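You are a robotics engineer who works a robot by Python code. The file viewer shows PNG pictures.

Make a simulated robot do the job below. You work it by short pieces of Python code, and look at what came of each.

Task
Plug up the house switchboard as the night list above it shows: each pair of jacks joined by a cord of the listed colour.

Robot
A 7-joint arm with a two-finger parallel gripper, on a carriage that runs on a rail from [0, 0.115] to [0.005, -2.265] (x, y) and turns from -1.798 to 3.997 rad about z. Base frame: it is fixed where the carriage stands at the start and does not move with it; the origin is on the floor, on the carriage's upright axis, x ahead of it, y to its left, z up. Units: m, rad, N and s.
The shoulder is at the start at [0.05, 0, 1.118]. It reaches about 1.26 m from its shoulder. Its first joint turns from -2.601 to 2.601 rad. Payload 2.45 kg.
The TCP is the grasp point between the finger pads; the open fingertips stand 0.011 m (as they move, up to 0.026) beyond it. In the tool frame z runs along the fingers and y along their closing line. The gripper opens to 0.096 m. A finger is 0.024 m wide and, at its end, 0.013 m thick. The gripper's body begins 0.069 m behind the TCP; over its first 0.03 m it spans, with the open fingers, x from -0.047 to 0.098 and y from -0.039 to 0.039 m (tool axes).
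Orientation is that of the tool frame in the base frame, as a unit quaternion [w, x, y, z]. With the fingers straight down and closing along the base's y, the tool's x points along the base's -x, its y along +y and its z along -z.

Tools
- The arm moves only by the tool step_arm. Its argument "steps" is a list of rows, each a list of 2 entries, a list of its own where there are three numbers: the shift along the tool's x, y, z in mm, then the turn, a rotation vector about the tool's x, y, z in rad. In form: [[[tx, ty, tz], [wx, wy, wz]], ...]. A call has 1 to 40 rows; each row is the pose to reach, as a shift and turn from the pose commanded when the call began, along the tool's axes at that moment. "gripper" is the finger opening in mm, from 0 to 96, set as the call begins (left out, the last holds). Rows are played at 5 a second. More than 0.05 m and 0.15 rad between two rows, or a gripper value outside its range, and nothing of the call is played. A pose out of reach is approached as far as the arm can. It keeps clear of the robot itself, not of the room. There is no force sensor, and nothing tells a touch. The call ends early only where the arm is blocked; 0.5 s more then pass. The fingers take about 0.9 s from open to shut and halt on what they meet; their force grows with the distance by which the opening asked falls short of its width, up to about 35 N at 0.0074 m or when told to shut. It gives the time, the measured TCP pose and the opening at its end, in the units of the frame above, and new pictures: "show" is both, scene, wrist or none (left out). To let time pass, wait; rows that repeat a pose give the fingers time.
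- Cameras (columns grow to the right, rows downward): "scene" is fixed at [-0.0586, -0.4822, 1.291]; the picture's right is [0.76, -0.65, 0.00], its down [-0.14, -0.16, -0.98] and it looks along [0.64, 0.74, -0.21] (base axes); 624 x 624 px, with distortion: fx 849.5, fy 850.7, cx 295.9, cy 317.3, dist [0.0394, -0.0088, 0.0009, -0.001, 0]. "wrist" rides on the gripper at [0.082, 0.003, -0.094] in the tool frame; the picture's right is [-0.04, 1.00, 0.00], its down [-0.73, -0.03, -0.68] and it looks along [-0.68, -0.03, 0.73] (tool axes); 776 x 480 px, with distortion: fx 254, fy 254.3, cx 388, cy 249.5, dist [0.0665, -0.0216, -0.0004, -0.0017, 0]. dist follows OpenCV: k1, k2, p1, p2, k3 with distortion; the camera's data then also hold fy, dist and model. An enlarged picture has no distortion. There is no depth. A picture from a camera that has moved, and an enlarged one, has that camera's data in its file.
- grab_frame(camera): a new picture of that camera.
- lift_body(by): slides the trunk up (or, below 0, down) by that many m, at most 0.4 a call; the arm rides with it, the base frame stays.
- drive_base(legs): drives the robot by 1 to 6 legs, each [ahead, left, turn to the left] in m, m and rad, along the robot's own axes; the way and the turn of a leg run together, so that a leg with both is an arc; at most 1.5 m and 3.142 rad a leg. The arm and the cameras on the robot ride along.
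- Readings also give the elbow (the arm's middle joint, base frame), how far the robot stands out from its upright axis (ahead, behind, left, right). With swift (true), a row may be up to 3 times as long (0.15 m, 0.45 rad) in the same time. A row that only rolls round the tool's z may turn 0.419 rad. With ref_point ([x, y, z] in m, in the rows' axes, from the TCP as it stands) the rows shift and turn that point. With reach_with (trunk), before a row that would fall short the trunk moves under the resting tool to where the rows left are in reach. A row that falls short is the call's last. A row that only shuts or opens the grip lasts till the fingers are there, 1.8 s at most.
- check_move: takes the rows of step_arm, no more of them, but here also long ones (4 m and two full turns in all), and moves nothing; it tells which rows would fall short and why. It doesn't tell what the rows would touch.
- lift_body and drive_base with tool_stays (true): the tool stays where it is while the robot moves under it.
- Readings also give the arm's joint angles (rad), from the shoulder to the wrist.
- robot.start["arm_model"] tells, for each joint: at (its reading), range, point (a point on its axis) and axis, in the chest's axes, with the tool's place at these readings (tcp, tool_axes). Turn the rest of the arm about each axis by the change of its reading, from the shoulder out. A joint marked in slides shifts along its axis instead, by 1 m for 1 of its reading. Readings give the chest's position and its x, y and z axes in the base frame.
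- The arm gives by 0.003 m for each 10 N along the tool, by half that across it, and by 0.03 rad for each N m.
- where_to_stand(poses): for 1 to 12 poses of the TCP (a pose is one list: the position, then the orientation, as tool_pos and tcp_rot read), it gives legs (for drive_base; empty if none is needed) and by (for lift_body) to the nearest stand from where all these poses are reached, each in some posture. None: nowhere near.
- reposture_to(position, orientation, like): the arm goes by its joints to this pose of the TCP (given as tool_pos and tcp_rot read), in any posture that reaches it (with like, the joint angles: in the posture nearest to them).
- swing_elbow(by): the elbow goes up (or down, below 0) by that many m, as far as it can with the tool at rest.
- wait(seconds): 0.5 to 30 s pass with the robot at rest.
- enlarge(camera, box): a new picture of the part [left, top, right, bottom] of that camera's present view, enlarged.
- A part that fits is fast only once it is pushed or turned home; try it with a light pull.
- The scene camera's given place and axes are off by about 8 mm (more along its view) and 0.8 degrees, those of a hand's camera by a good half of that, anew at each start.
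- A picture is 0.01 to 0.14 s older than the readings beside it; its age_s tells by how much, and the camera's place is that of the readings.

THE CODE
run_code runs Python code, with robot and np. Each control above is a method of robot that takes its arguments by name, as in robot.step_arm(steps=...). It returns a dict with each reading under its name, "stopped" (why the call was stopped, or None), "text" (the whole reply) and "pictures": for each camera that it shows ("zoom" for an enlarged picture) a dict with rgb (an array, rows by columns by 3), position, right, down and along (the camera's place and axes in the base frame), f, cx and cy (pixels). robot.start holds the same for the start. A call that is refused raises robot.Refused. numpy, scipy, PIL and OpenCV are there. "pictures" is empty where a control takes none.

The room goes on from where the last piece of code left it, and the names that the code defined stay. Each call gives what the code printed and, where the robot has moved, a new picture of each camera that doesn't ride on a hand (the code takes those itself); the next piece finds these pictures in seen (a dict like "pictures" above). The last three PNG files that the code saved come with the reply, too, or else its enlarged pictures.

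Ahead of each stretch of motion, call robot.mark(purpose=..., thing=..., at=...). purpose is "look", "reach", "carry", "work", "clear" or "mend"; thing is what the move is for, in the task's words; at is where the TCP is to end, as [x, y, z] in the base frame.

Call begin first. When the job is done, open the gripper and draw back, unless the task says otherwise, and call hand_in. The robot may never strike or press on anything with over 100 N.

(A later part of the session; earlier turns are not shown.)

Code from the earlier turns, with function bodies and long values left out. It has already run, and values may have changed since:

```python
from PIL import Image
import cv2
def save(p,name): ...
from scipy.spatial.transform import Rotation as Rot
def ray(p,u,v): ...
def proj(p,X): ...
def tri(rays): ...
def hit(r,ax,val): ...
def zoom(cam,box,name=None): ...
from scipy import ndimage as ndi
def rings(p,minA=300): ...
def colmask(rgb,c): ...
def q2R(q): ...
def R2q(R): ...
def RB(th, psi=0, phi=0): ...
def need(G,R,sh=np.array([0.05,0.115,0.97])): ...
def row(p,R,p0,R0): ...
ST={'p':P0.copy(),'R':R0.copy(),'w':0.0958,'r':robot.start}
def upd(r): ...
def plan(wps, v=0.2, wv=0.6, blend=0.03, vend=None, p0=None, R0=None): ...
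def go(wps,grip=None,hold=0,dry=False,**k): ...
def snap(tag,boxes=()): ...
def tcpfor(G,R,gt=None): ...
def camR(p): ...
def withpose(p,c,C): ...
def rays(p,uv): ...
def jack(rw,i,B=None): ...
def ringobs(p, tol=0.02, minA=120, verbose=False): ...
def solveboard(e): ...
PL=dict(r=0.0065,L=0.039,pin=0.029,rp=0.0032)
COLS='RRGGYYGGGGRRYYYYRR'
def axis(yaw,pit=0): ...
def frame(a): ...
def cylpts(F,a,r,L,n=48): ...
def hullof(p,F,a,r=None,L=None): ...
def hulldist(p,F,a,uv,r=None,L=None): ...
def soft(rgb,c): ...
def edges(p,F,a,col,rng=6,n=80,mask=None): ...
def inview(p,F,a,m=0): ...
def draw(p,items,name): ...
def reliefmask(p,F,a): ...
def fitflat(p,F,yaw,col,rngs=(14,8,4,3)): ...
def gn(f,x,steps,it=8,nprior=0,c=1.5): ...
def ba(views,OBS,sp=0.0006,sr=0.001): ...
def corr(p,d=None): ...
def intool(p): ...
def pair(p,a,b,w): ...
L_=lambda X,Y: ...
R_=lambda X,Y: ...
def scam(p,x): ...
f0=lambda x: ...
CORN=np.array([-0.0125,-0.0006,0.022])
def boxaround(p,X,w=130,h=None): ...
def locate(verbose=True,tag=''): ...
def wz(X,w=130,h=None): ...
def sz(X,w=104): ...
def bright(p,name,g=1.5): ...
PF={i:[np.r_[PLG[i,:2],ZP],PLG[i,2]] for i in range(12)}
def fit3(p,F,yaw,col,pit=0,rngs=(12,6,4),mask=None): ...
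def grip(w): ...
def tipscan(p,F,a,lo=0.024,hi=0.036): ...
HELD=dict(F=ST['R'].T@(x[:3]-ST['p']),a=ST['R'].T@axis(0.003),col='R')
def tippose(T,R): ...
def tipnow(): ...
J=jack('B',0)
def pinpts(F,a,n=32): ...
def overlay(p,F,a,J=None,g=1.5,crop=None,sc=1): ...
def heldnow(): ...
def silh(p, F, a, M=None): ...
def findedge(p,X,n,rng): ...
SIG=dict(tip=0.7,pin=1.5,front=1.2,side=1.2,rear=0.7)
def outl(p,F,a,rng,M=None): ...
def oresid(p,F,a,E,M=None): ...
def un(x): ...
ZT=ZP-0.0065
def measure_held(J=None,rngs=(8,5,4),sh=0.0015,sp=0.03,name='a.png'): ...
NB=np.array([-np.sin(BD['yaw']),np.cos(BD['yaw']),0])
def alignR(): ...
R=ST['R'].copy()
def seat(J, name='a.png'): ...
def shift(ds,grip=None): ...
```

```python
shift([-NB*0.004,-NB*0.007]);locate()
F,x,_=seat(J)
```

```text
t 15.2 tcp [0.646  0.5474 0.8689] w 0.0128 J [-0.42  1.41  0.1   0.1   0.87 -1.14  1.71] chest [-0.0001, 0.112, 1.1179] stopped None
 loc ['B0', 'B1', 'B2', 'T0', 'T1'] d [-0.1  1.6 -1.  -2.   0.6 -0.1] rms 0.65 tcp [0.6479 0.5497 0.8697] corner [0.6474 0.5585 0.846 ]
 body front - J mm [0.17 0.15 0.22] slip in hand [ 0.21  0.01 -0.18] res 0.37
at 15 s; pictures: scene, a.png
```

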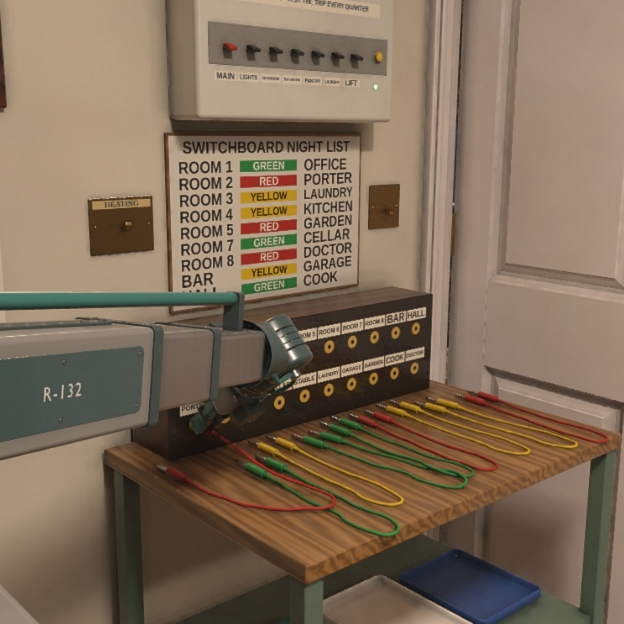

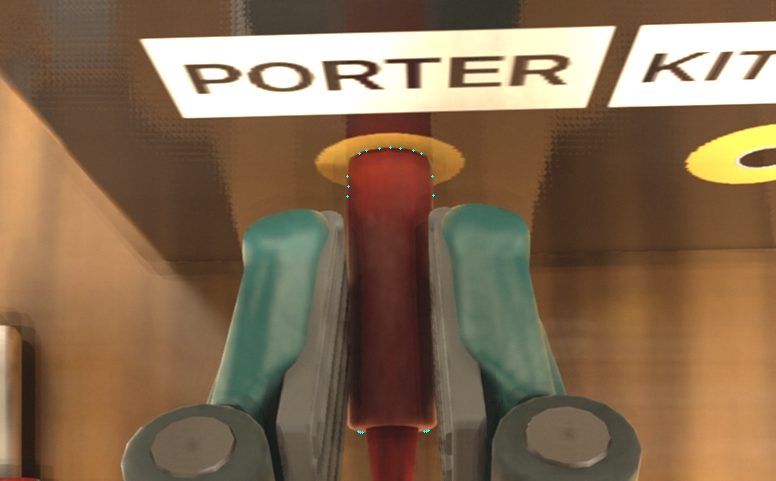

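```python
def corner(): return ST['p']+ST['R']@CORN
def graspG(i,back=0.026,h=0.0022):
    F,yaw=PF[i];G=F-back*axis(yaw);G[2]=ZT+h;return G
def cp(G,R): return (tcpfor(G,R,CORN),R)
def release_to(wps,w=28,v=0.2,blend=0.025,vend=None,wv=0.6):
    # open on a resting row, then leave along the way given
    ps=plan(wps,v=v,blend=blend,vend=vend,wv=wv);rows=[[[0,0,0],[0,0,0]]]*2+[row(p,R,ST['p'],ST['R']) for p,R in ps]
    c=robot.check_move(steps=rows)['text']
    if 'every row is in reach' not in c: print(c);return
    return upd(robot.step_arm(steps=rows,gripper=w))
def topview(name,box=(0.52,1.30,0.17,0.62),z=None,sc=1500,p=None):
    p=p or ST['cam'];z=ZT+0.004 if z is None else z
    xs=np.arange(box[0],box[1],1/sc);ys=np.arange(box[3],box[2],-1/sc);X,Y=np.meshgrid(xs,ys)
    P=np.c_[X.ravel(),Y.ravel(),np.full(X.size,z)];uv=proj(p,P).astype(np.float32)
    d=P-p['position'];uv[(d@p['along'])<0.42*np.linalg.norm(d,axis=1)]=-10
    im=cv2.remap(p['rgb'],uv[:,0].reshape(X.shape),uv[:,1].reshape(X.shape),cv2.INTER_CUBIC)
    Image.fromarray(np.clip(im*1.3,0,255).astype(np.uint8)).save(name)
c=corner();R=RB(50,np.degrees(PF[6][1]));G=graspG(6)
robot.mark(purpose='clear',thing='red cord plug in PORTER',at=list(map(float,cp(G+[0,0,0.055],R)[0])))
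release_to([cp(c+[0,-0.03,0.045],ST['R']),cp(G+[-0.03,0,0.085],R),cp(G+[0,0,0.055],R)])
locate();save(ST['full'],'a.png')
bright(wz(PF[6][0]-[0,0.01,0],260),'b.png',1.2)
```

```text
t 18.4 tcp [0.8123 0.4762 0.8795] w 0.0277 J [-0.25  1.45  0.18  0.18  0.88 -1.4   1.55] chest [0.0, 0.1119, 1.1179] stopped None
 loc ['B0', 'B1', 'B2', 'B3', 'B4', 'B5', 'B6', 'B7'] d [-0.   1.  -1.   0.1 -0.8  1.5] rms 0.38 tcp [0.8135 0.4783 0.8804] corner [0.8117 0.4869 0.8566]
at 18 s; pictures: scene, a.png, b.png
```

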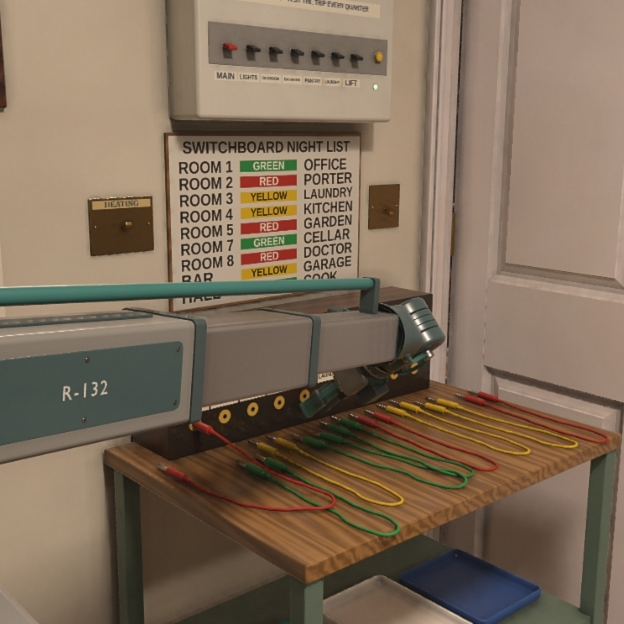

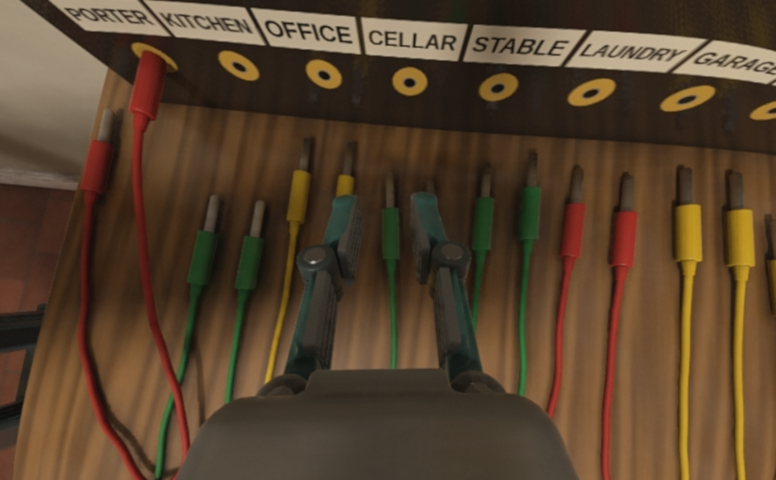

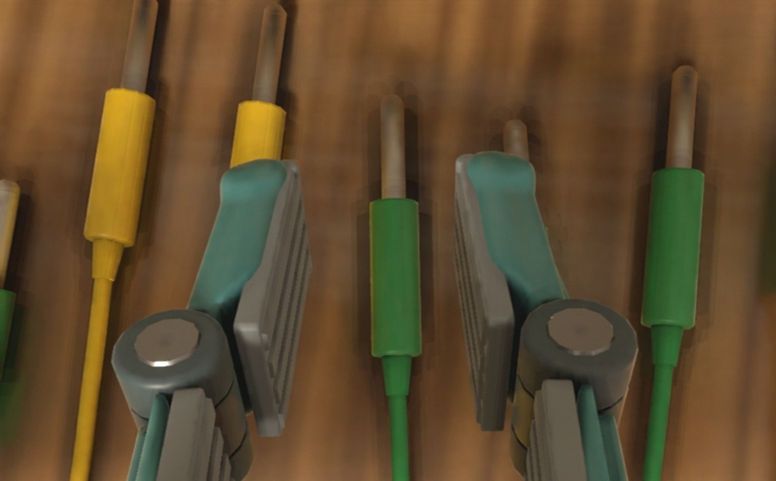

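```python
def refit(i,name=None):
    F,yaw=PF[i];p=wz(F-0.012*axis(yaw),200);old=dict(PL);PL.update(r=0.00625,L=0.040)
    try: o=fitflat(p,F,yaw,COLS[i])
    finally: PL.update(old)
    if name: draw(p,[(o[0],axis(o[1]),o[2])],name)
    print(' plug',i,o[0],'yaw',round(np.degrees(o[1]),1),'n',len(o[2]),'res',np.round(np.median(np.abs(o[3])),2),'moved',np.round((o[0]-F)*1000,1))
    PF[i]=[o[0],o[1]];return o
NAME=dict(R='red',G='green',Y='yellow')
JN=dict(T=['ROOM 1','ROOM 2','ROOM 3','ROOM 4','ROOM 5','ROOM 6','ROOM 7','ROOM 8','BAR','HALL'],B=['PORTER','KITCHEN','OFFICE','CELLAR','STABLE','LAUNDRY','GARAGE','GARDEN','COOK','DOCTOR'])
fl=lambda v:[float(x) for x in v]
def descend(i,R=None,via=(),back=0.026,h=0.0024,dx=0):
    R=RB(50,np.degrees(PF[i][1])) if R is None else R;G=graspG(i,back,h)+[dx,0,0]
    robot.mark(purpose='reach',thing=NAME[COLS[i]]+' cord plug',at=fl(cp(G,R)[0]))
    go([cp(G+np.array(v),R) for v in via]+[cp(G,R)],v=0.1,vend=0.12,blend=0.008);locate();print(' corner-want',np.round((corner()-G)*1000,1))
def close(i):
    grip(0);locate(verbose=False)
    F,yaw=PF[i];a=ST['R'].T@axis(yaw);a[1]=0.008;a/=np.linalg.norm(a)
    Fm=ST['R'].T@(F-0.026*axis(yaw)-ST['p']);Fm[1]=-0.0006
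    HELD.update(F=Fm+0.026*a,a=a,col=COLS[i]);print(' F in hand',np.round(HELD['F']*1000,1),a)
def Rins(phi=0):
    # tool orientation that lays the held plug along the jack's axis, rolled phi about it
    a=HELD['a'];y=np.array([0,1.0,0]);y=y-a*(y@a);y/=np.linalg.norm(y);T=np.array([y,a,np.cross(y,a)]).T
    X=np.cross(NB,[0,0,1.0]);W=np.array([X,NB,np.cross(X,NB)]).T
    return Rot.from_rotvec(-np.radians(phi)*NB).as_matrix()@W@T.T
def carry(rw,k,via,phi=0,v=0.14,blend=0.018):
    J=jack(rw,k);R=Rins(phi)
    robot.mark(purpose='carry',thing=NAME[HELD['col']]+' cord plug to '+JN[rw][k],at=fl(tippose(J-NB*0.010,R)[0]))
    r=go(via+[tippose(J-NB*0.010,R)],v=v,blend=blend,vend=0.15)
    if r is None: return
    locate();measure_held(J,rngs=(12,6,4));return J
def enter(rw,k,depth=0.006):
    J=jack(rw,k);R=alignR()
    robot.mark(purpose='work',thing=NAME[HELD['col']]+' cord plug into '+JN[rw][k],at=fl(tippose(J+NB*PL['pin'],R)[0]))
    rows=[row(*tippose(J+NB*d,R),ST['p'],ST['R']) for d in(-0.005,-0.003,0.001,depth)]
    upd(robot.step_arm(steps=rows));locate();F,x,_=seat(J,'b.png');gap=(J-F)@NB
    ok=abs(gap-(PL['pin']-depth))<0.002 and abs(x[1])<0.001;print(' entered' if ok else ' NOT ENTERED',gap);return ok,gap
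def home(rw,k,gap,over=0.0055,pull=0.002):
    J=jack(rw,k);e=gap+over;n=max(3,int(np.ceil(e/0.008)))
    shift([NB*e*(j+1)/n for j in range(n)]);locate(verbose=False);F,x,_=seat(J,'b.png')
    if (J-F)@NB>0.0006: print(' NOT HOME');return False
    shift([-NB*(over+pull)*0.6,-NB*(over+pull)]);locate(verbose=False);F,x,_=seat(J,'b.png')
    ok=(J-F)@NB<0.0006;print(' holds' if ok else ' PULLED OUT');return ok
refit(6);descend(6);close(6);bright(wz(corner(),260),'c.png',1.2)
t0=tipnow();J=jack('B',3)
carry('B',3,[tippose(t0+[0,0,0.03],ST['R']),tippose(J-NB*0.03,Rins())])
```

```text
plug 6 [0.81   0.513  0.8077] yaw -7.1 n 72 res 0.96 moved [0.4 0.2 0. ]
t 19.9 tcp [0.8153 0.475  0.8277] w 0.0277 J [-0.25  1.39  0.18  0.18  0.89 -1.36  1.51] chest [-0.0001, 0.1119, 1.1179] stopped None
  err mm [ 0.3988 -3.4836  0.3612] rot [-0.0036 -0.0007 -0.0019] rows 5
 loc ['B5'] d [-0.5  0.9  0.6  0.4 -0.   0.4] rms 0.15 tcp [0.8153 0.4769 0.8287] corner [0.8136 0.4856 0.8049]
 corner-want [ 0.4 -1.6  1.3]
t 20.7 tcp [0.8152 0.475  0.8274] w 0.0125 J [-0.25  1.39  0.18  0.18  0.89 -1.36  1.51] chest [-0.0001, 0.1119, 1.1179] stopped None
 F in hand [ 7.8 -0.4 41.2] [0.6452 0.008  0.7639]
t 22.2 tcp [0.8165 0.5095 0.8696] w 0.0125 J [-0.29  1.44  0.18  0.18  0.88 -1.27  1.66] chest [-0.0001, 0.112, 1.1179] stopped None
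  err mm [ 0.0198 -0.6629 -1.4392] rot [ 0.004   0.0059 -0.0018] rows 5
 loc ['B0', 'B1', 'B2', 'B3', 'B4', 'B5', 'B6', 'B7'] d [-0.1 -0.1  0.9  0.2 -2.8  2. ] rms 0.45 tcp [0.8183 0.511  0.8706] corner [0.8175 0.5199 0.8469]
 held d [  0.3  -0.8  -0.2 -22.2   6.8] {'tip': (5, 0.3), 'pin': (15, 0.5), 'front': (7, 0.2), 'side': (6, 1.0), 'rear': (6, 0.3)} F [ 7.3 -0.7 40.6]
 tip-J mm [ 0.89 -9.82  0.07] axis [-0.0228  0.9997  0.0124]
at 22 s; pictures: scene, c.png, a.png
```

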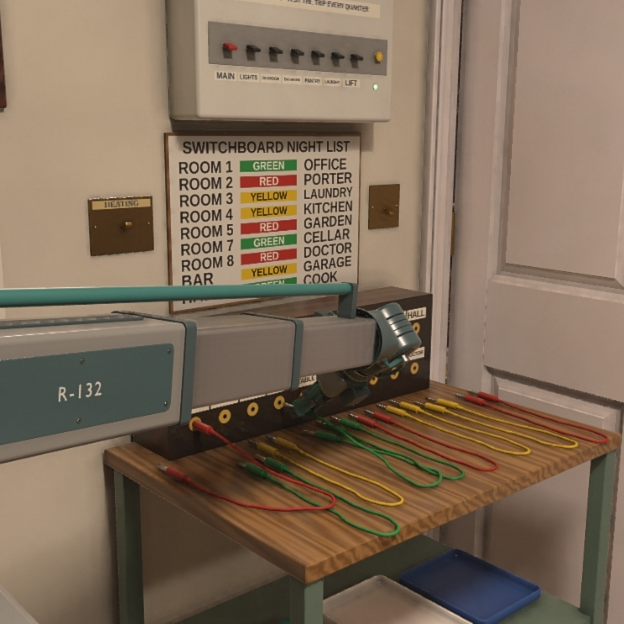

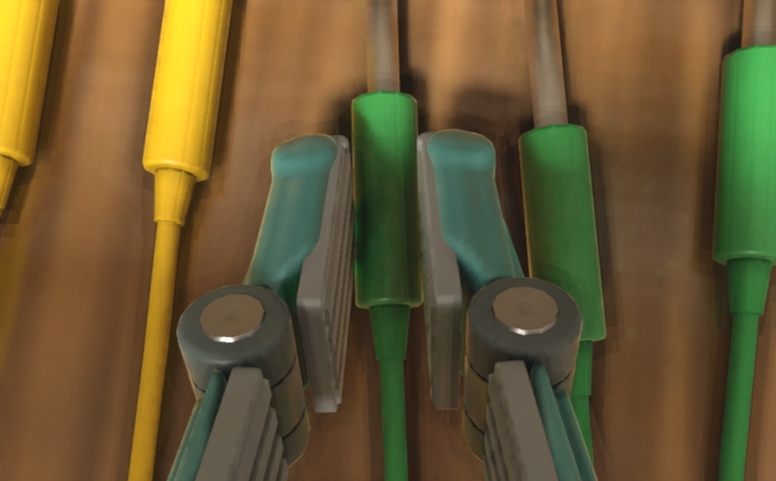

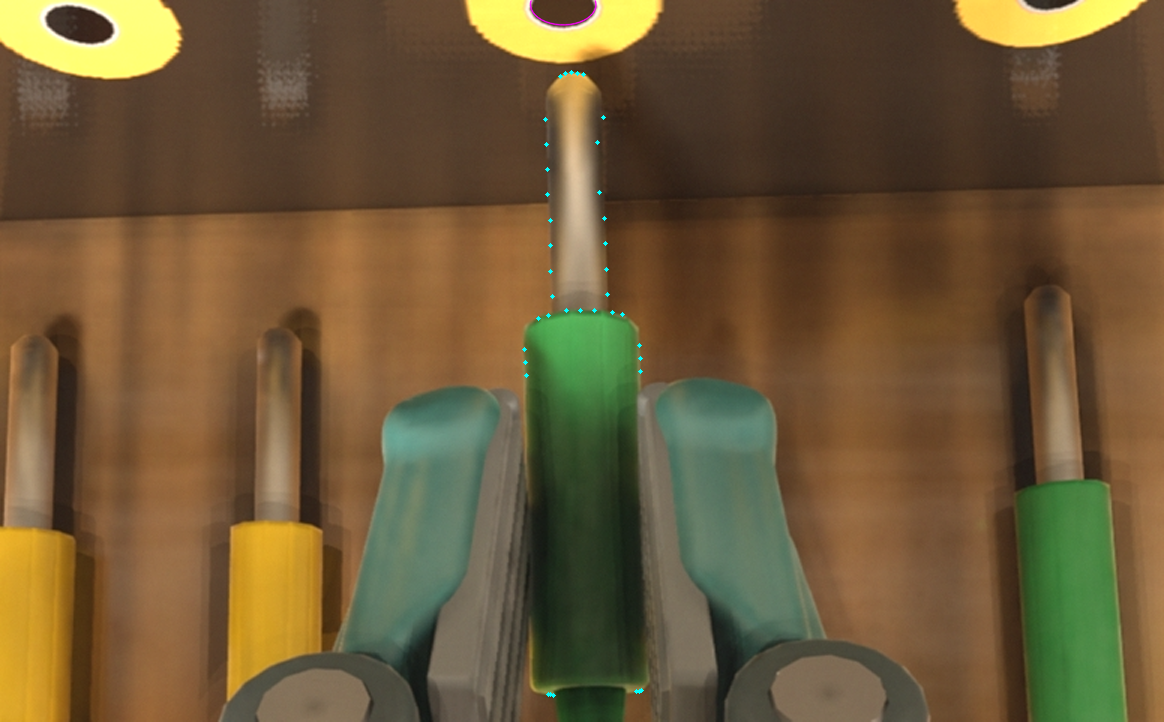

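```python
def sceneview(J,name='c.png'):
    F,a=heldnow();ps=sz(J+[0,-0.02,0]);Image.fromarray(overlay(ps,F,a,J,crop=(J+[0,-0.025,0],900,700),sc=3)).save(name)
sceneview(J)
ok,gap=enter('B',3)
if ok: home('B',3,gap)
```

```text
t 23.3 tcp [0.8147 0.5243 0.8701] w 0.0125 J [-0.32  1.44  0.18  0.18  0.86 -1.24  1.69] chest [-0.0002, 0.1119, 1.1179] stopped None
 loc ['B0', 'B1', 'B2', 'B3', 'B4', 'B5', 'B6'] d [ 0.   0.  -1.8 -0.3 -2.3  0.8] rms 0.54 tcp [0.8163 0.5259 0.8715] corner [0.8157 0.5344 0.8476]
 body front - J mm [  0.19 -24.32   0.04] slip in hand [ 0.02  0.01 -0.04] res 0.6
 entered 0.024318094272460716
t 24.5 tcp [0.8154 0.5487 0.8725] w 0.0125 J [-0.35  1.44  0.18  0.18  0.85 -1.23  1.72] chest [0.0013, 0.1119, 1.1177] stopped None
 body front - J mm [-0.01  0.14 -0.02] slip in hand [-0.22 -0.04 -0.01] res 0.27
t 25.3 tcp [0.8154 0.5486 0.8722] w 0.0125 J [-0.34  1.44  0.18  0.18  0.85 -1.22  1.71] chest [0.0006, 0.1125, 1.1168] stopped None
 body front - J mm [-0.02  0.17  0.01] slip in hand [-0.21 -0.04  0.04] res 0.2
 holds
at 25 s; pictures: scene, c.png, b.png
```

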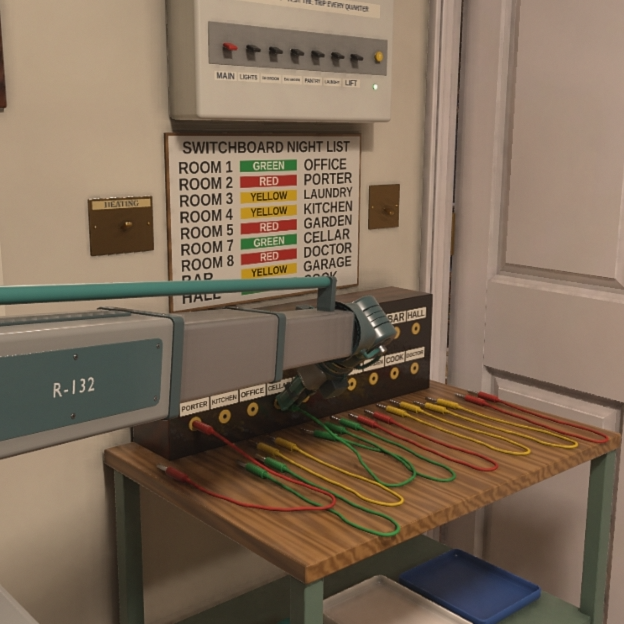

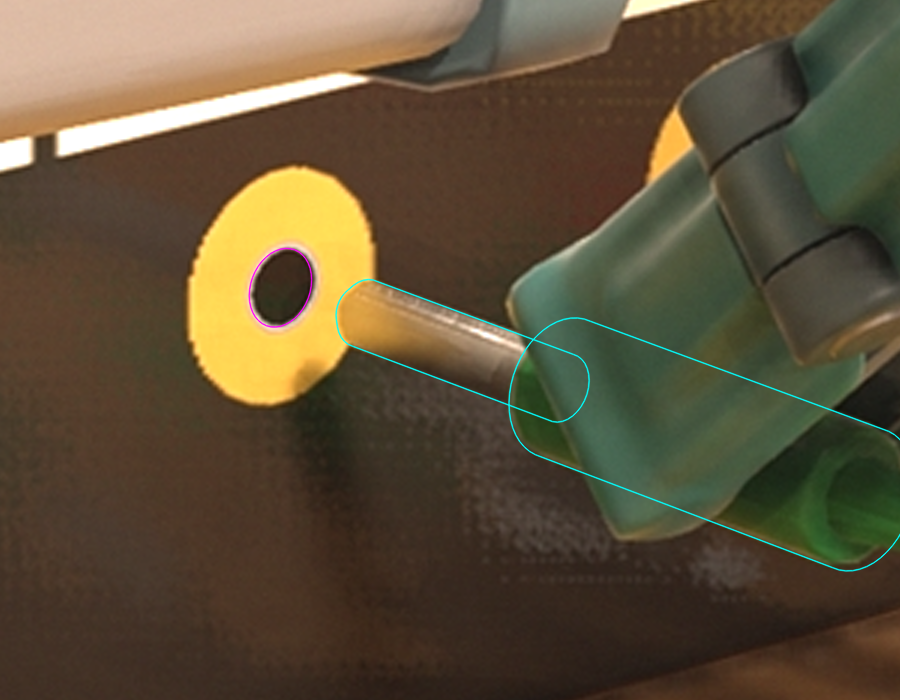

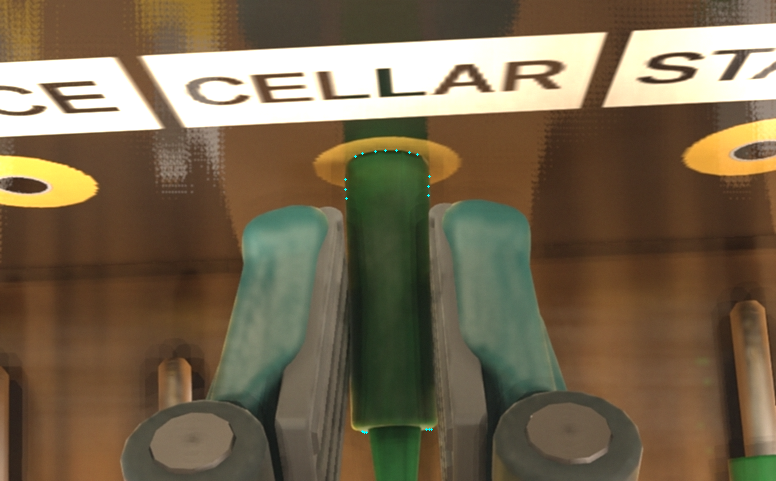

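```python
def leave_to(i,thing,up=0.05,R=None,off=(0,0,0),mid=None,w=28,first=(0,-0.028,0.04)):
    c=corner();R=RB(50,np.degrees(PF[i][1])) if R is None else R;G=graspG(i)+np.array(off)+[0,0,up]
    robot.mark(purpose='clear',thing=thing,at=fl(cp(G,R)[0]))
    c1=c+np.array(first)
    wps=[cp(c1,ST['R'])]+(mid if mid is not None else [cp([G[0],G[1],max(c1[2],G[2]+0.02)],R)])+[cp(G,R)]
    release_to(wps,w=w);locate();save(ST['full'],'a.png')
leave_to(5,'green cord plug in CELLAR',up=0.055)
topview('b.png',box=(0.52,1.15,0.28,0.62))
```

```text
t 28.0 tcp [0.7682 0.4967 0.8799] w 0.0275 J [-0.3   1.44  0.15  0.15  0.89 -1.25  1.66] chest [0.0004, 0.1125, 1.1168] stopped None
 loc ['B0', 'B1', 'B2', 'B3', 'B4', 'B5', 'B6'] d [ 0.3  1.3 -1.3  0.1 -0.7  0.2] rms 0.27 tcp [0.77   0.4991 0.8806] corner [0.7696 0.5082 0.857 ]
at 28 s; pictures: scene, a.png, b.png
```

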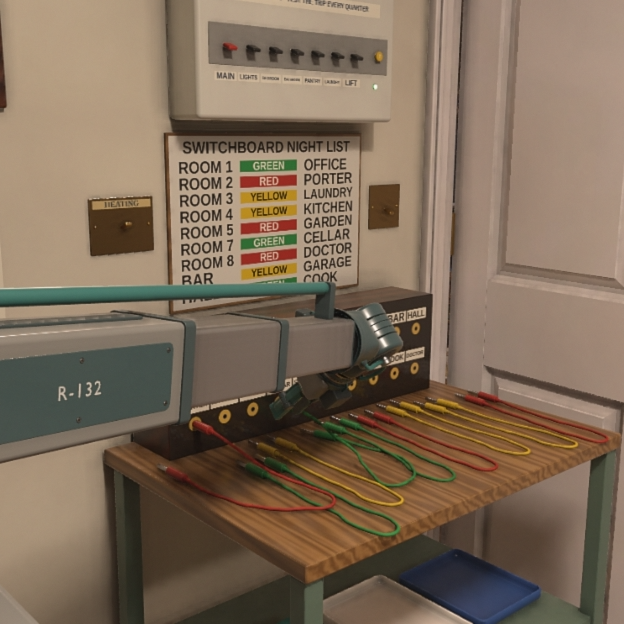

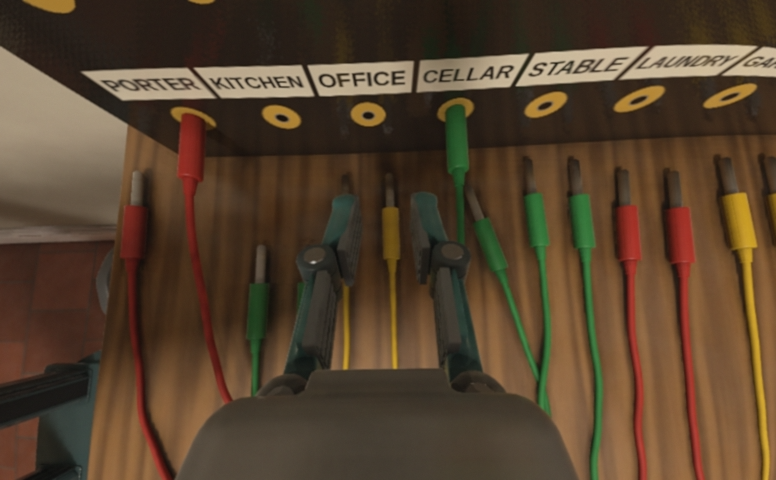

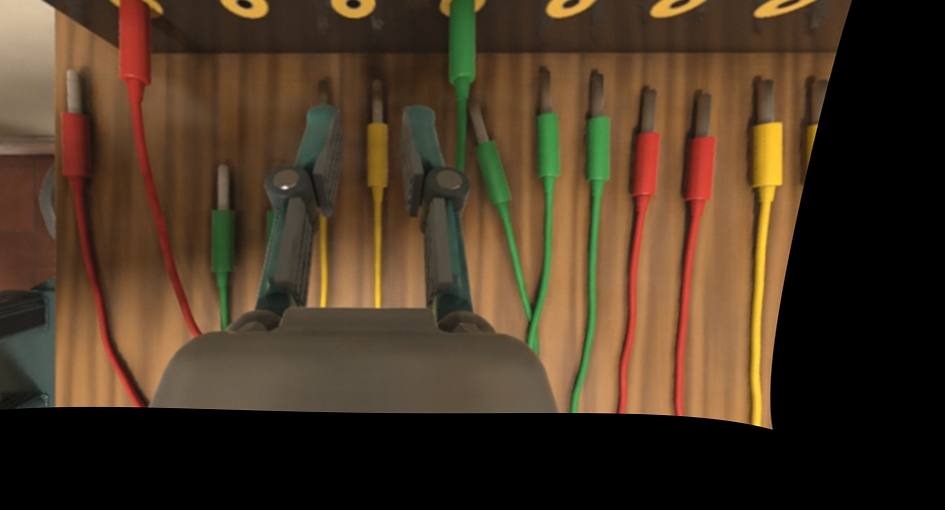

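```python
refit(5);descend(5,h=0.0018);close(5);bright(wz(corner(),260),'c.png',1.2)
t0=tipnow();J=jack('T',3)
carry('T',3,[tippose(t0+[0,-0.004,0.085],ST['R']),tippose(J-NB*0.024,Rins())])
sceneview(J,'b.png')
```

```text
plug 5 [0.7716 0.5353 0.8077] yaw 0.1 n 73 res 0.59 moved [ 0.4 -0.2  0. ]
t 29.4 tcp [0.7715 0.4983 0.8276] w 0.0275 J [-0.3   1.37  0.16  0.16  0.89 -1.22  1.62] chest [0.0005, 0.1125, 1.1168] stopped None
  err mm [-0.7059 -2.1505  0.8612] rot [-0.0029  0.0069 -0.0003] rows 5
 loc ['B1', 'B2', 'B3', 'B4'] d [ 0.3  0.7  0.3  0.2  0.8 -0.5] rms 0.6 tcp [0.7722 0.5004 0.8283] corner [0.7715 0.5091 0.8045]
 corner-want [-0.2 -0.2  1.5]
t 30.2 tcp [0.7716 0.4983 0.8275] w 0.0128 J [-0.3   1.37  0.16  0.16  0.89 -1.22  1.62] chest [0.0005, 0.1125, 1.1168] stopped None
 F in hand [ 7.4 -0.4 39.5] [0.6449 0.008  0.7642]
t 32.3 tcp [0.8148 0.5104 0.9493] w 0.0128 J [-0.3   1.53  0.17  0.17  0.85 -1.32  1.73] chest [0.0005, 0.1125, 1.1168] stopped None
  err mm [-1.6666 -1.2392  0.7703] rot [-0.0014 -0.0043 -0.0034] rows 8
 loc ['B0', 'B1', 'B2', 'B4', 'B5', 'B6', 'B7', 'B8', 'T1', 'T2', 'T3', 'T4', 'T5', 'T6'] d [ 0.1  0.8 -0.1 -0.7 -1.3  0.6] rms 0.55 tcp [0.816  0.5119 0.9487] corner [0.8154 0.5205 0.925 ]
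 held d [ -0.1   1.6  -3.6 -12.3  24.4] {'tip': (5, 0.2), 'pin': (16, 0.5), 'front': (7, 0.3), 'side': (6, 0.6), 'rear': (6, 0.4)} F [ 6.1 -0.8 42.6]
 tip-J mm [-0.96 -8.28 -2.25] axis [-0.0109  0.9997  0.0219]
at 32 s; pictures: scene, c.png, a.png, b.png
```

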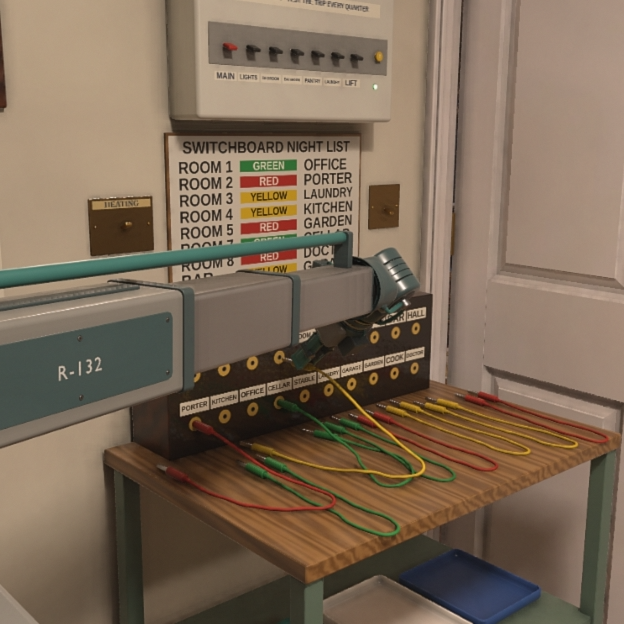

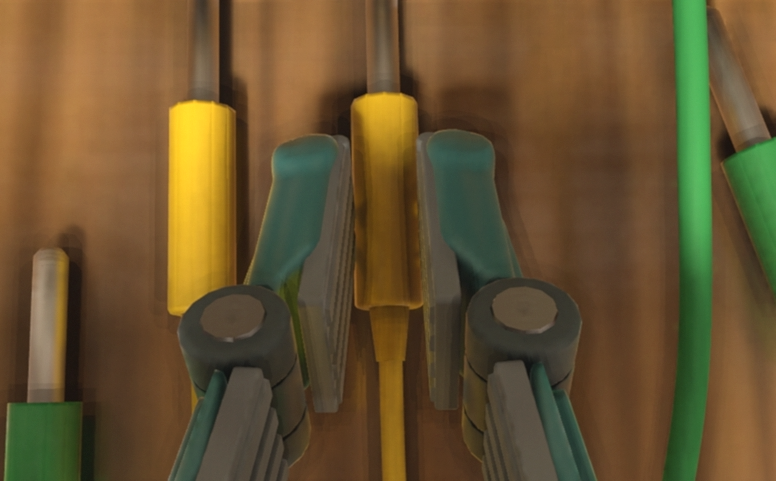

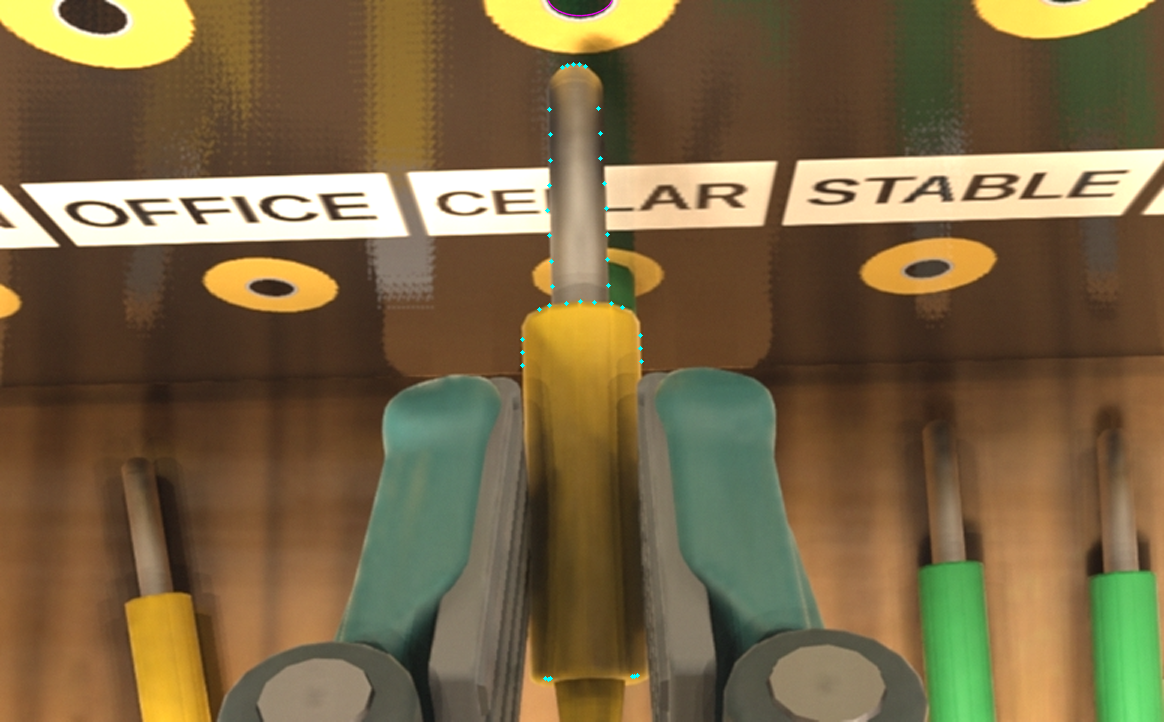

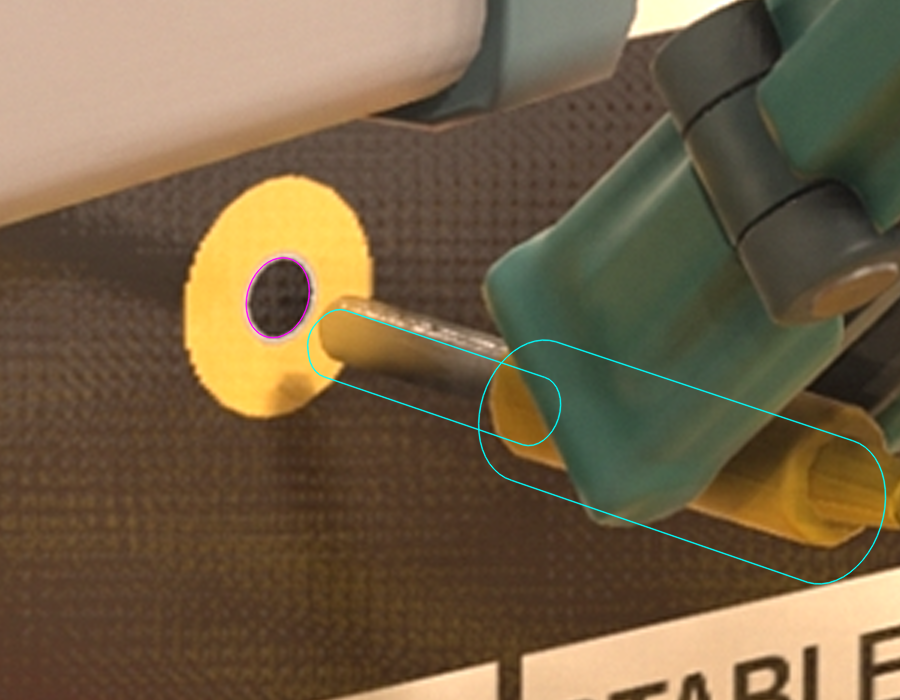

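```python
F,a=heldnow();p=wz(F-0.04*a,130);im=overlay(p,F,a,None,g=2.0,crop=(F-0.04*a,700,600),sc=3)
im2=overlay(p,None,a,None,g=2.0,crop=(F-0.04*a,700,600),sc=3)
Image.fromarray(np.hstack([im,im2])).save('a.png')
```

```text
at 32 s; pictures: a.png
```

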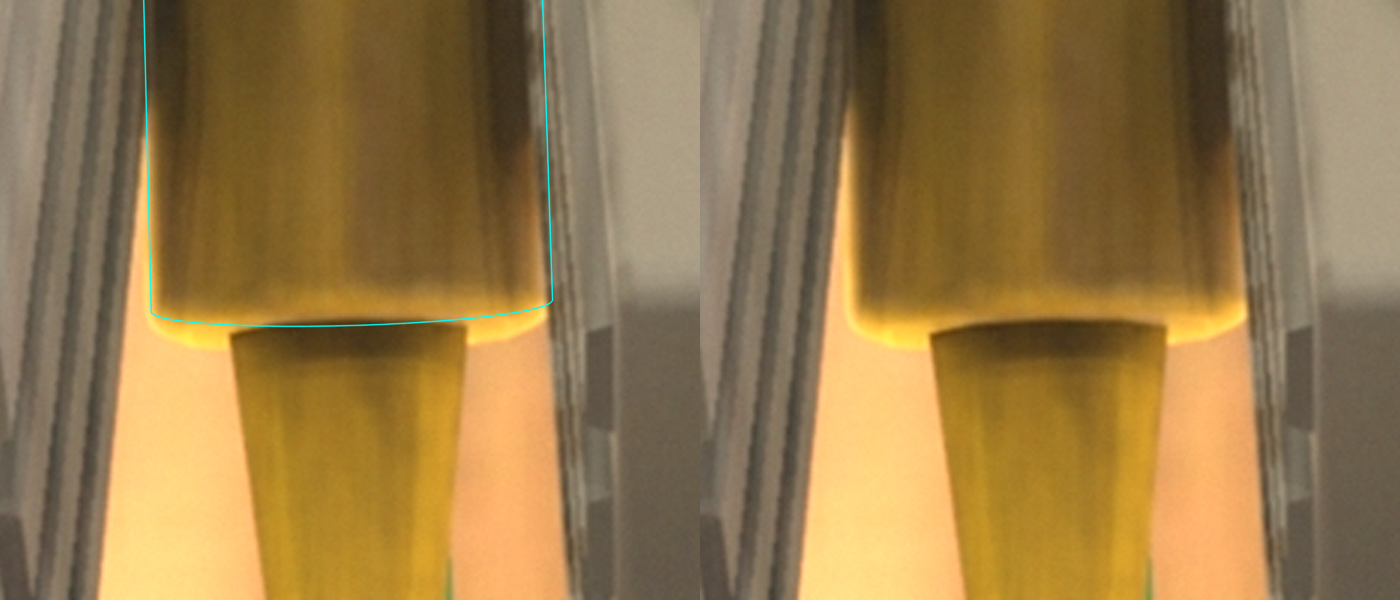

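```python
def rootpts(p,F,a):
    c=p['position'];u=np.cross(a,c-F);u/=np.linalg.norm(u);v=np.cross(u,a)
    return np.array([F-a*PL['L']+0.0036*(np.cos(t)*v+np.sin(t)*u) for t in np.radians([-35,-18,0,18,35])])
def findroot(p,F,a,rng):
    L=cv2.GaussianBlur(np.log(p['rgb'].astype(np.float32).sum(2)+20),(0,0),0.9);P=rootpts(p,F,a);q=proj(p,P);n=proj(p,P[2]-a*0.001)[0]-q[2];n/=np.linalg.norm(n);t=np.array([-n[1],n[0]])
    ts=np.arange(-rng,rng+.01,0.25);pr=0
    for c in q:
        for o in(-3,0,3):
            X=c+ts[:,None]*n+o*t;pr=pr+ndi.map_coordinates(L,[X[:,1],X[:,0]],order=1)/15
    g=pr[:-6]-pr[6:];tm=ts[3:-3];j=np.argmax(g);sl=slice(max(j-4,0),j+5);w=np.maximum(g[sl],0)**3
    return q.mean(0)+n*(w@tm[sl])/w.sum(),n,g[j]
def measure_held(J=None,rngs=(12,6,4),sh=0.0012,sp=0.012,name='a.png'):
    F0,a0=heldnow();p=wz(F0-0.004*a0,220);pr=wz(F0-0.04*a0,130)
    u=ST['R'][:,1];v=np.cross(u,a0);v/=np.linalg.norm(v)
    def un(x):
        a=a0+x[3]*u+x[4]*v;return F0+x[0]*u+x[1]*a0+x[2]*v+0.026*(a-a0),a/np.linalg.norm(a)
    x=np.zeros(5);rt=None
    for it,g in enumerate(rngs+(3,)):
        E=[e for e in outl(p,*un(x),g) if e[1]!='rear']
        if it>=1: rt=findroot(pr,*un(x),22)
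        def f(y):
            r=np.r_[y/[0.002,0.004,sh,0.03,sp],oresid(p,*un(y),E)]
            if rt is not None: r=np.r_[r,np.full(3,(rt[0]-proj(pr,rootpts(pr,*un(y))).mean(0))@rt[1]/1.5)]
            return r
        x,sd,r=gn(f,x,np.array([1e-4,1e-4,1e-4,2e-3,2e-3]),6,5,1.0)
    F,a=un(x);HELD.update(F=ST['R'].T@(F-ST['p']),a=ST['R'].T@a)
    EE=[e for e in E if e[2] is not None];cnt={n:(sum(e[1]==n for e in EE),round(float(np.median([abs(v) for e,v in zip(EE,r[5:]) if e[1]==n] or [9])),1)) for n in SIG if n!='rear'}
    print(' held d',np.round(x*1000,1),cnt,'root',round(float(rt[2]),2),round(r[-1],1),'F',np.round(HELD['F']*1000,1))
    if J is not None: print(' tip-J mm',np.round((F+a*PL['pin']-J)*1000,2),'axis',a)
    im=overlay(p,None,None,J,sc=1.25)
    for k,n,e in EE: cv2.circle(im,tuple(np.round((e[0]+.5)*1.25-.5).astype(int)),2,(0,255,255),-1)
    i2=overlay(pr,F,a,None,g=2.0,sc=2);cv2.circle(i2,tuple(np.round((rt[0]+.5)*2-.5).astype(int)),3,(255,0,255),-1)
    c=(rt[0]*2).astype(int);i2=i2[max(c[1]-150,0):max(c[1]-150,0)+300,c[0]-200:c[0]+200]
    ps=sz(J+[0,-0.02,0]) if J is not None else sz(F)
    i3=overlay(ps,F,a,J,crop=(F+0.012*a,400,im.shape[0]-300),sc=2)
    if name: Image.fromarray(np.hstack([im[:,150:820],np.vstack([i2,i3])])).save(name)
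HELD.update(F=np.array([7.4,-0.4,39.5])/1000,a=np.array([0.6449,0.008,0.7642]))
measure_held(J);sceneview(J,'b.png')
```

```text
held d [-0.1  0.3 -0.4 -9.7  2.8] {'tip': (5, 0.1), 'pin': (15, 0.4), 'front': (7, 0.3), 'side': (6, 0.1)} root 0.35 -0.0 F [ 7.3 -0.7 40. ]
 tip-J mm [-0.79 -9.55 -0.21] axis [-0.0082  1.      0.0003]
at 32 s; pictures: a.png, b.png
```

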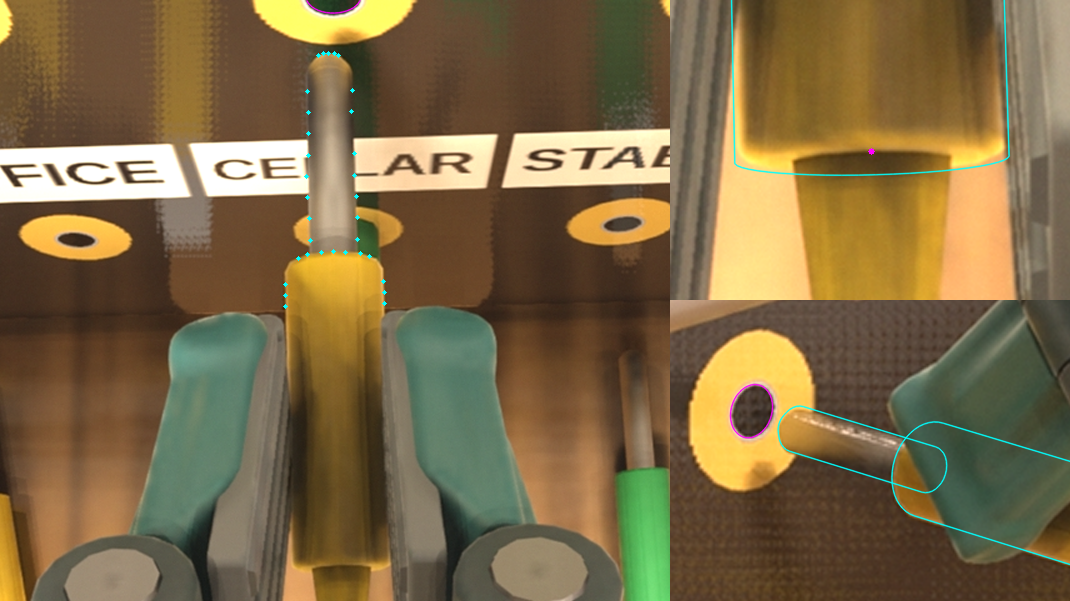

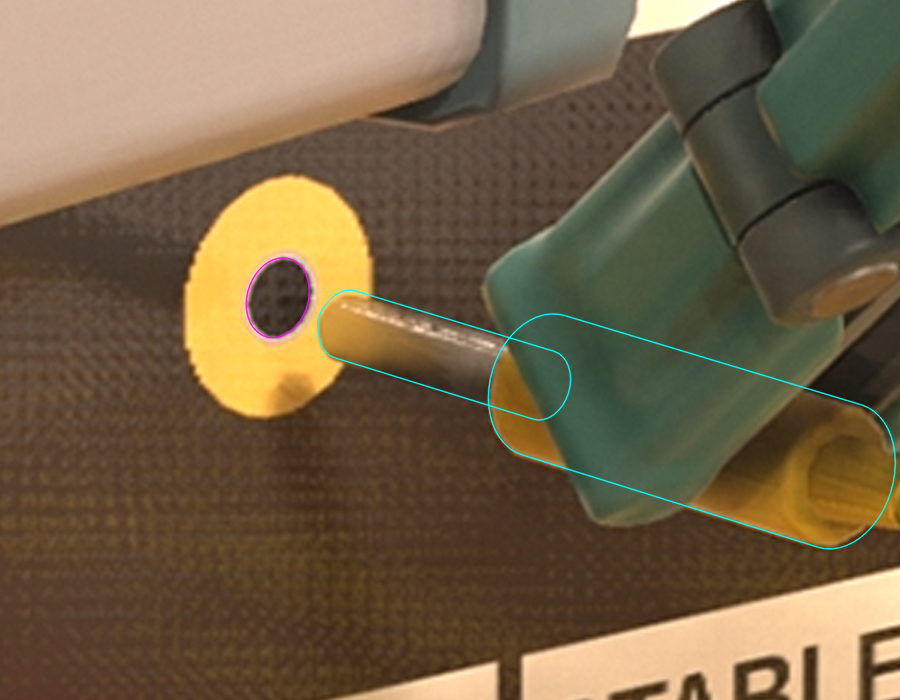

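```python
def seat(J,name='a.png'):
    F0,a0=heldnow();p=wz(F0-0.012*a0,200);u=ST['R'][:,1]
    def un(x): return F0+x[0]*u+x[1]*a0,a0
    x=np.zeros(2)
    for g in(14,6,4):
        E=[e for e in outl(p,*un(x),g) if e[1] in('front','side')]
        x,sd,r=gn(lambda y:np.r_[y/[0.002,0.006],oresid(p,*un(y),E)],x,np.full(2,1e-4),6,2,1.0)
    F,a=un(x);print(' body front - J mm',np.round((F-J)*1000,2),'slip in hand',np.round(x*1000,2),'res',round(float(np.median(np.abs(r[2:]))),2))
    im=overlay(p,None,None,None)
    for k,n,e in E:
        if e is not None: cv2.circle(im,tuple(np.round(e[0]).astype(int)),1,(0,255,255),-1)
    if name: Image.fromarray(im).save(name)
    return F,x,im
ok,gap=enter('T',3)
if ok: home('T',3,gap)
save(ST['full'],'c.png')
```

```text
t 33.5 tcp [0.8155 0.5257 0.9491] w 0.0128 J [-0.32  1.54  0.17  0.17  0.85 -1.31  1.74] chest [0.0005, 0.1126, 1.1168] stopped None
 loc ['B0', 'B1', 'B2', 'B4', 'B5', 'B6', 'T1', 'T2', 'T3', 'T4', 'T5', 'T6'] d [-0.2  0.1  0.  -0.5  0.2 -0.1] rms 0.48 tcp [0.8167 0.5278 0.9493] corner [0.8162 0.5365 0.9256]
 body front - J mm [  0.19 -22.74   0.35] slip in hand [-0.03 -0.05] res 0.23
 entered 0.022735531725451362
t 34.7 tcp [0.815  0.5488 0.9486] w 0.0128 J [-0.34  1.54  0.18  0.18  0.84 -1.29  1.77] chest [-0.0004, 0.1118, 1.119] stopped None
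 body front - J mm [0.13 0.04 0.34] slip in hand [-0.01  0.  ] res 0.28
t 35.5 tcp [0.8149 0.5486 0.9481] w 0.0128 J [-0.34  1.53  0.18  0.18  0.85 -1.29  1.76] chest [0.0005, 0.1119, 1.1171] stopped None
 body front - J mm [0.08 0.01 0.25] slip in hand [-0.02  0.02] res 0.11
 holds
at 36 s; pictures: scene, b.png, c.png
```

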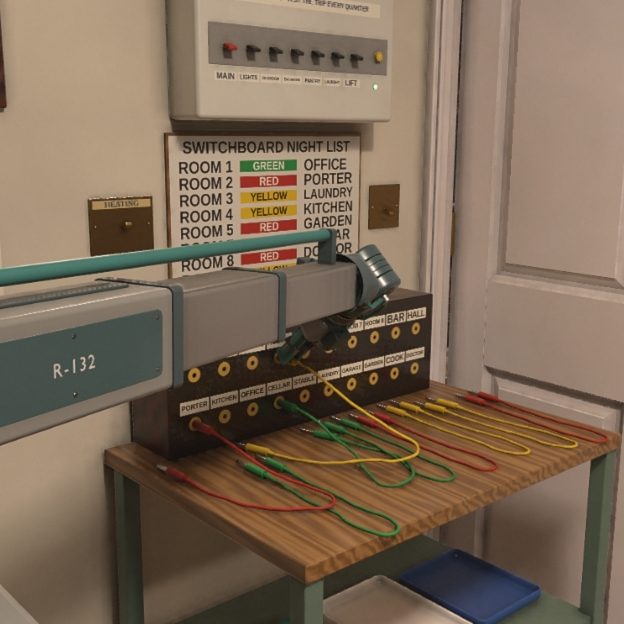

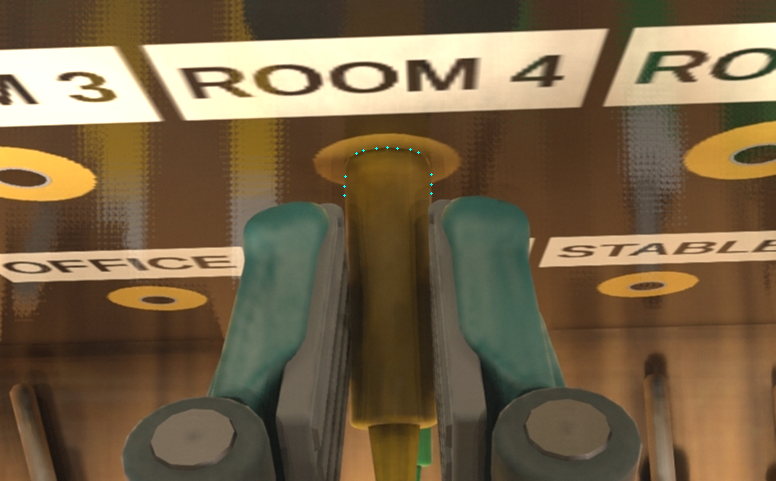

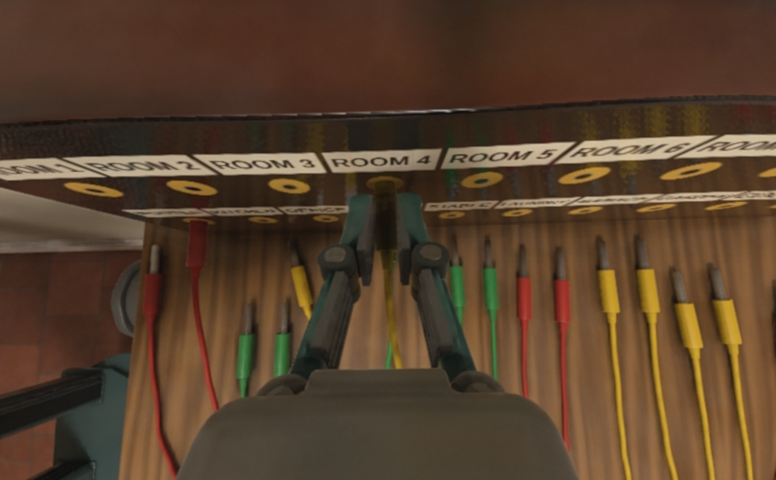

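```python
G=graspG(3);R=RB(50,0.5)
leave_to(3,'yellow cord plug in ROOM 4',up=0.06,R=R,first=(0,-0.025,0.035),mid=[cp([G[0]+0.005,G[1]+0.02,0.955],R)],off=(0,0.012,0))
topview('b.png',box=(0.52,1.15,0.28,0.62))
```

```text
t 38.7 tcp [0.7044 0.4524 0.8874] w 0.0277 J [-0.26  1.44  0.11  0.11  0.88 -1.28  1.64] chest [0.0006, 0.1117, 1.117] stopped None
 loc ['B0', 'B1', 'B2', 'B3', 'B4', 'B6'] d [ 0.2  1.8 -0.5  0.5  1.4 -0.2] rms 0.24 tcp [0.706  0.4541 0.8877] corner [0.7055 0.463  0.864 ]
at 39 s; pictures: scene, a.png, b.png
```

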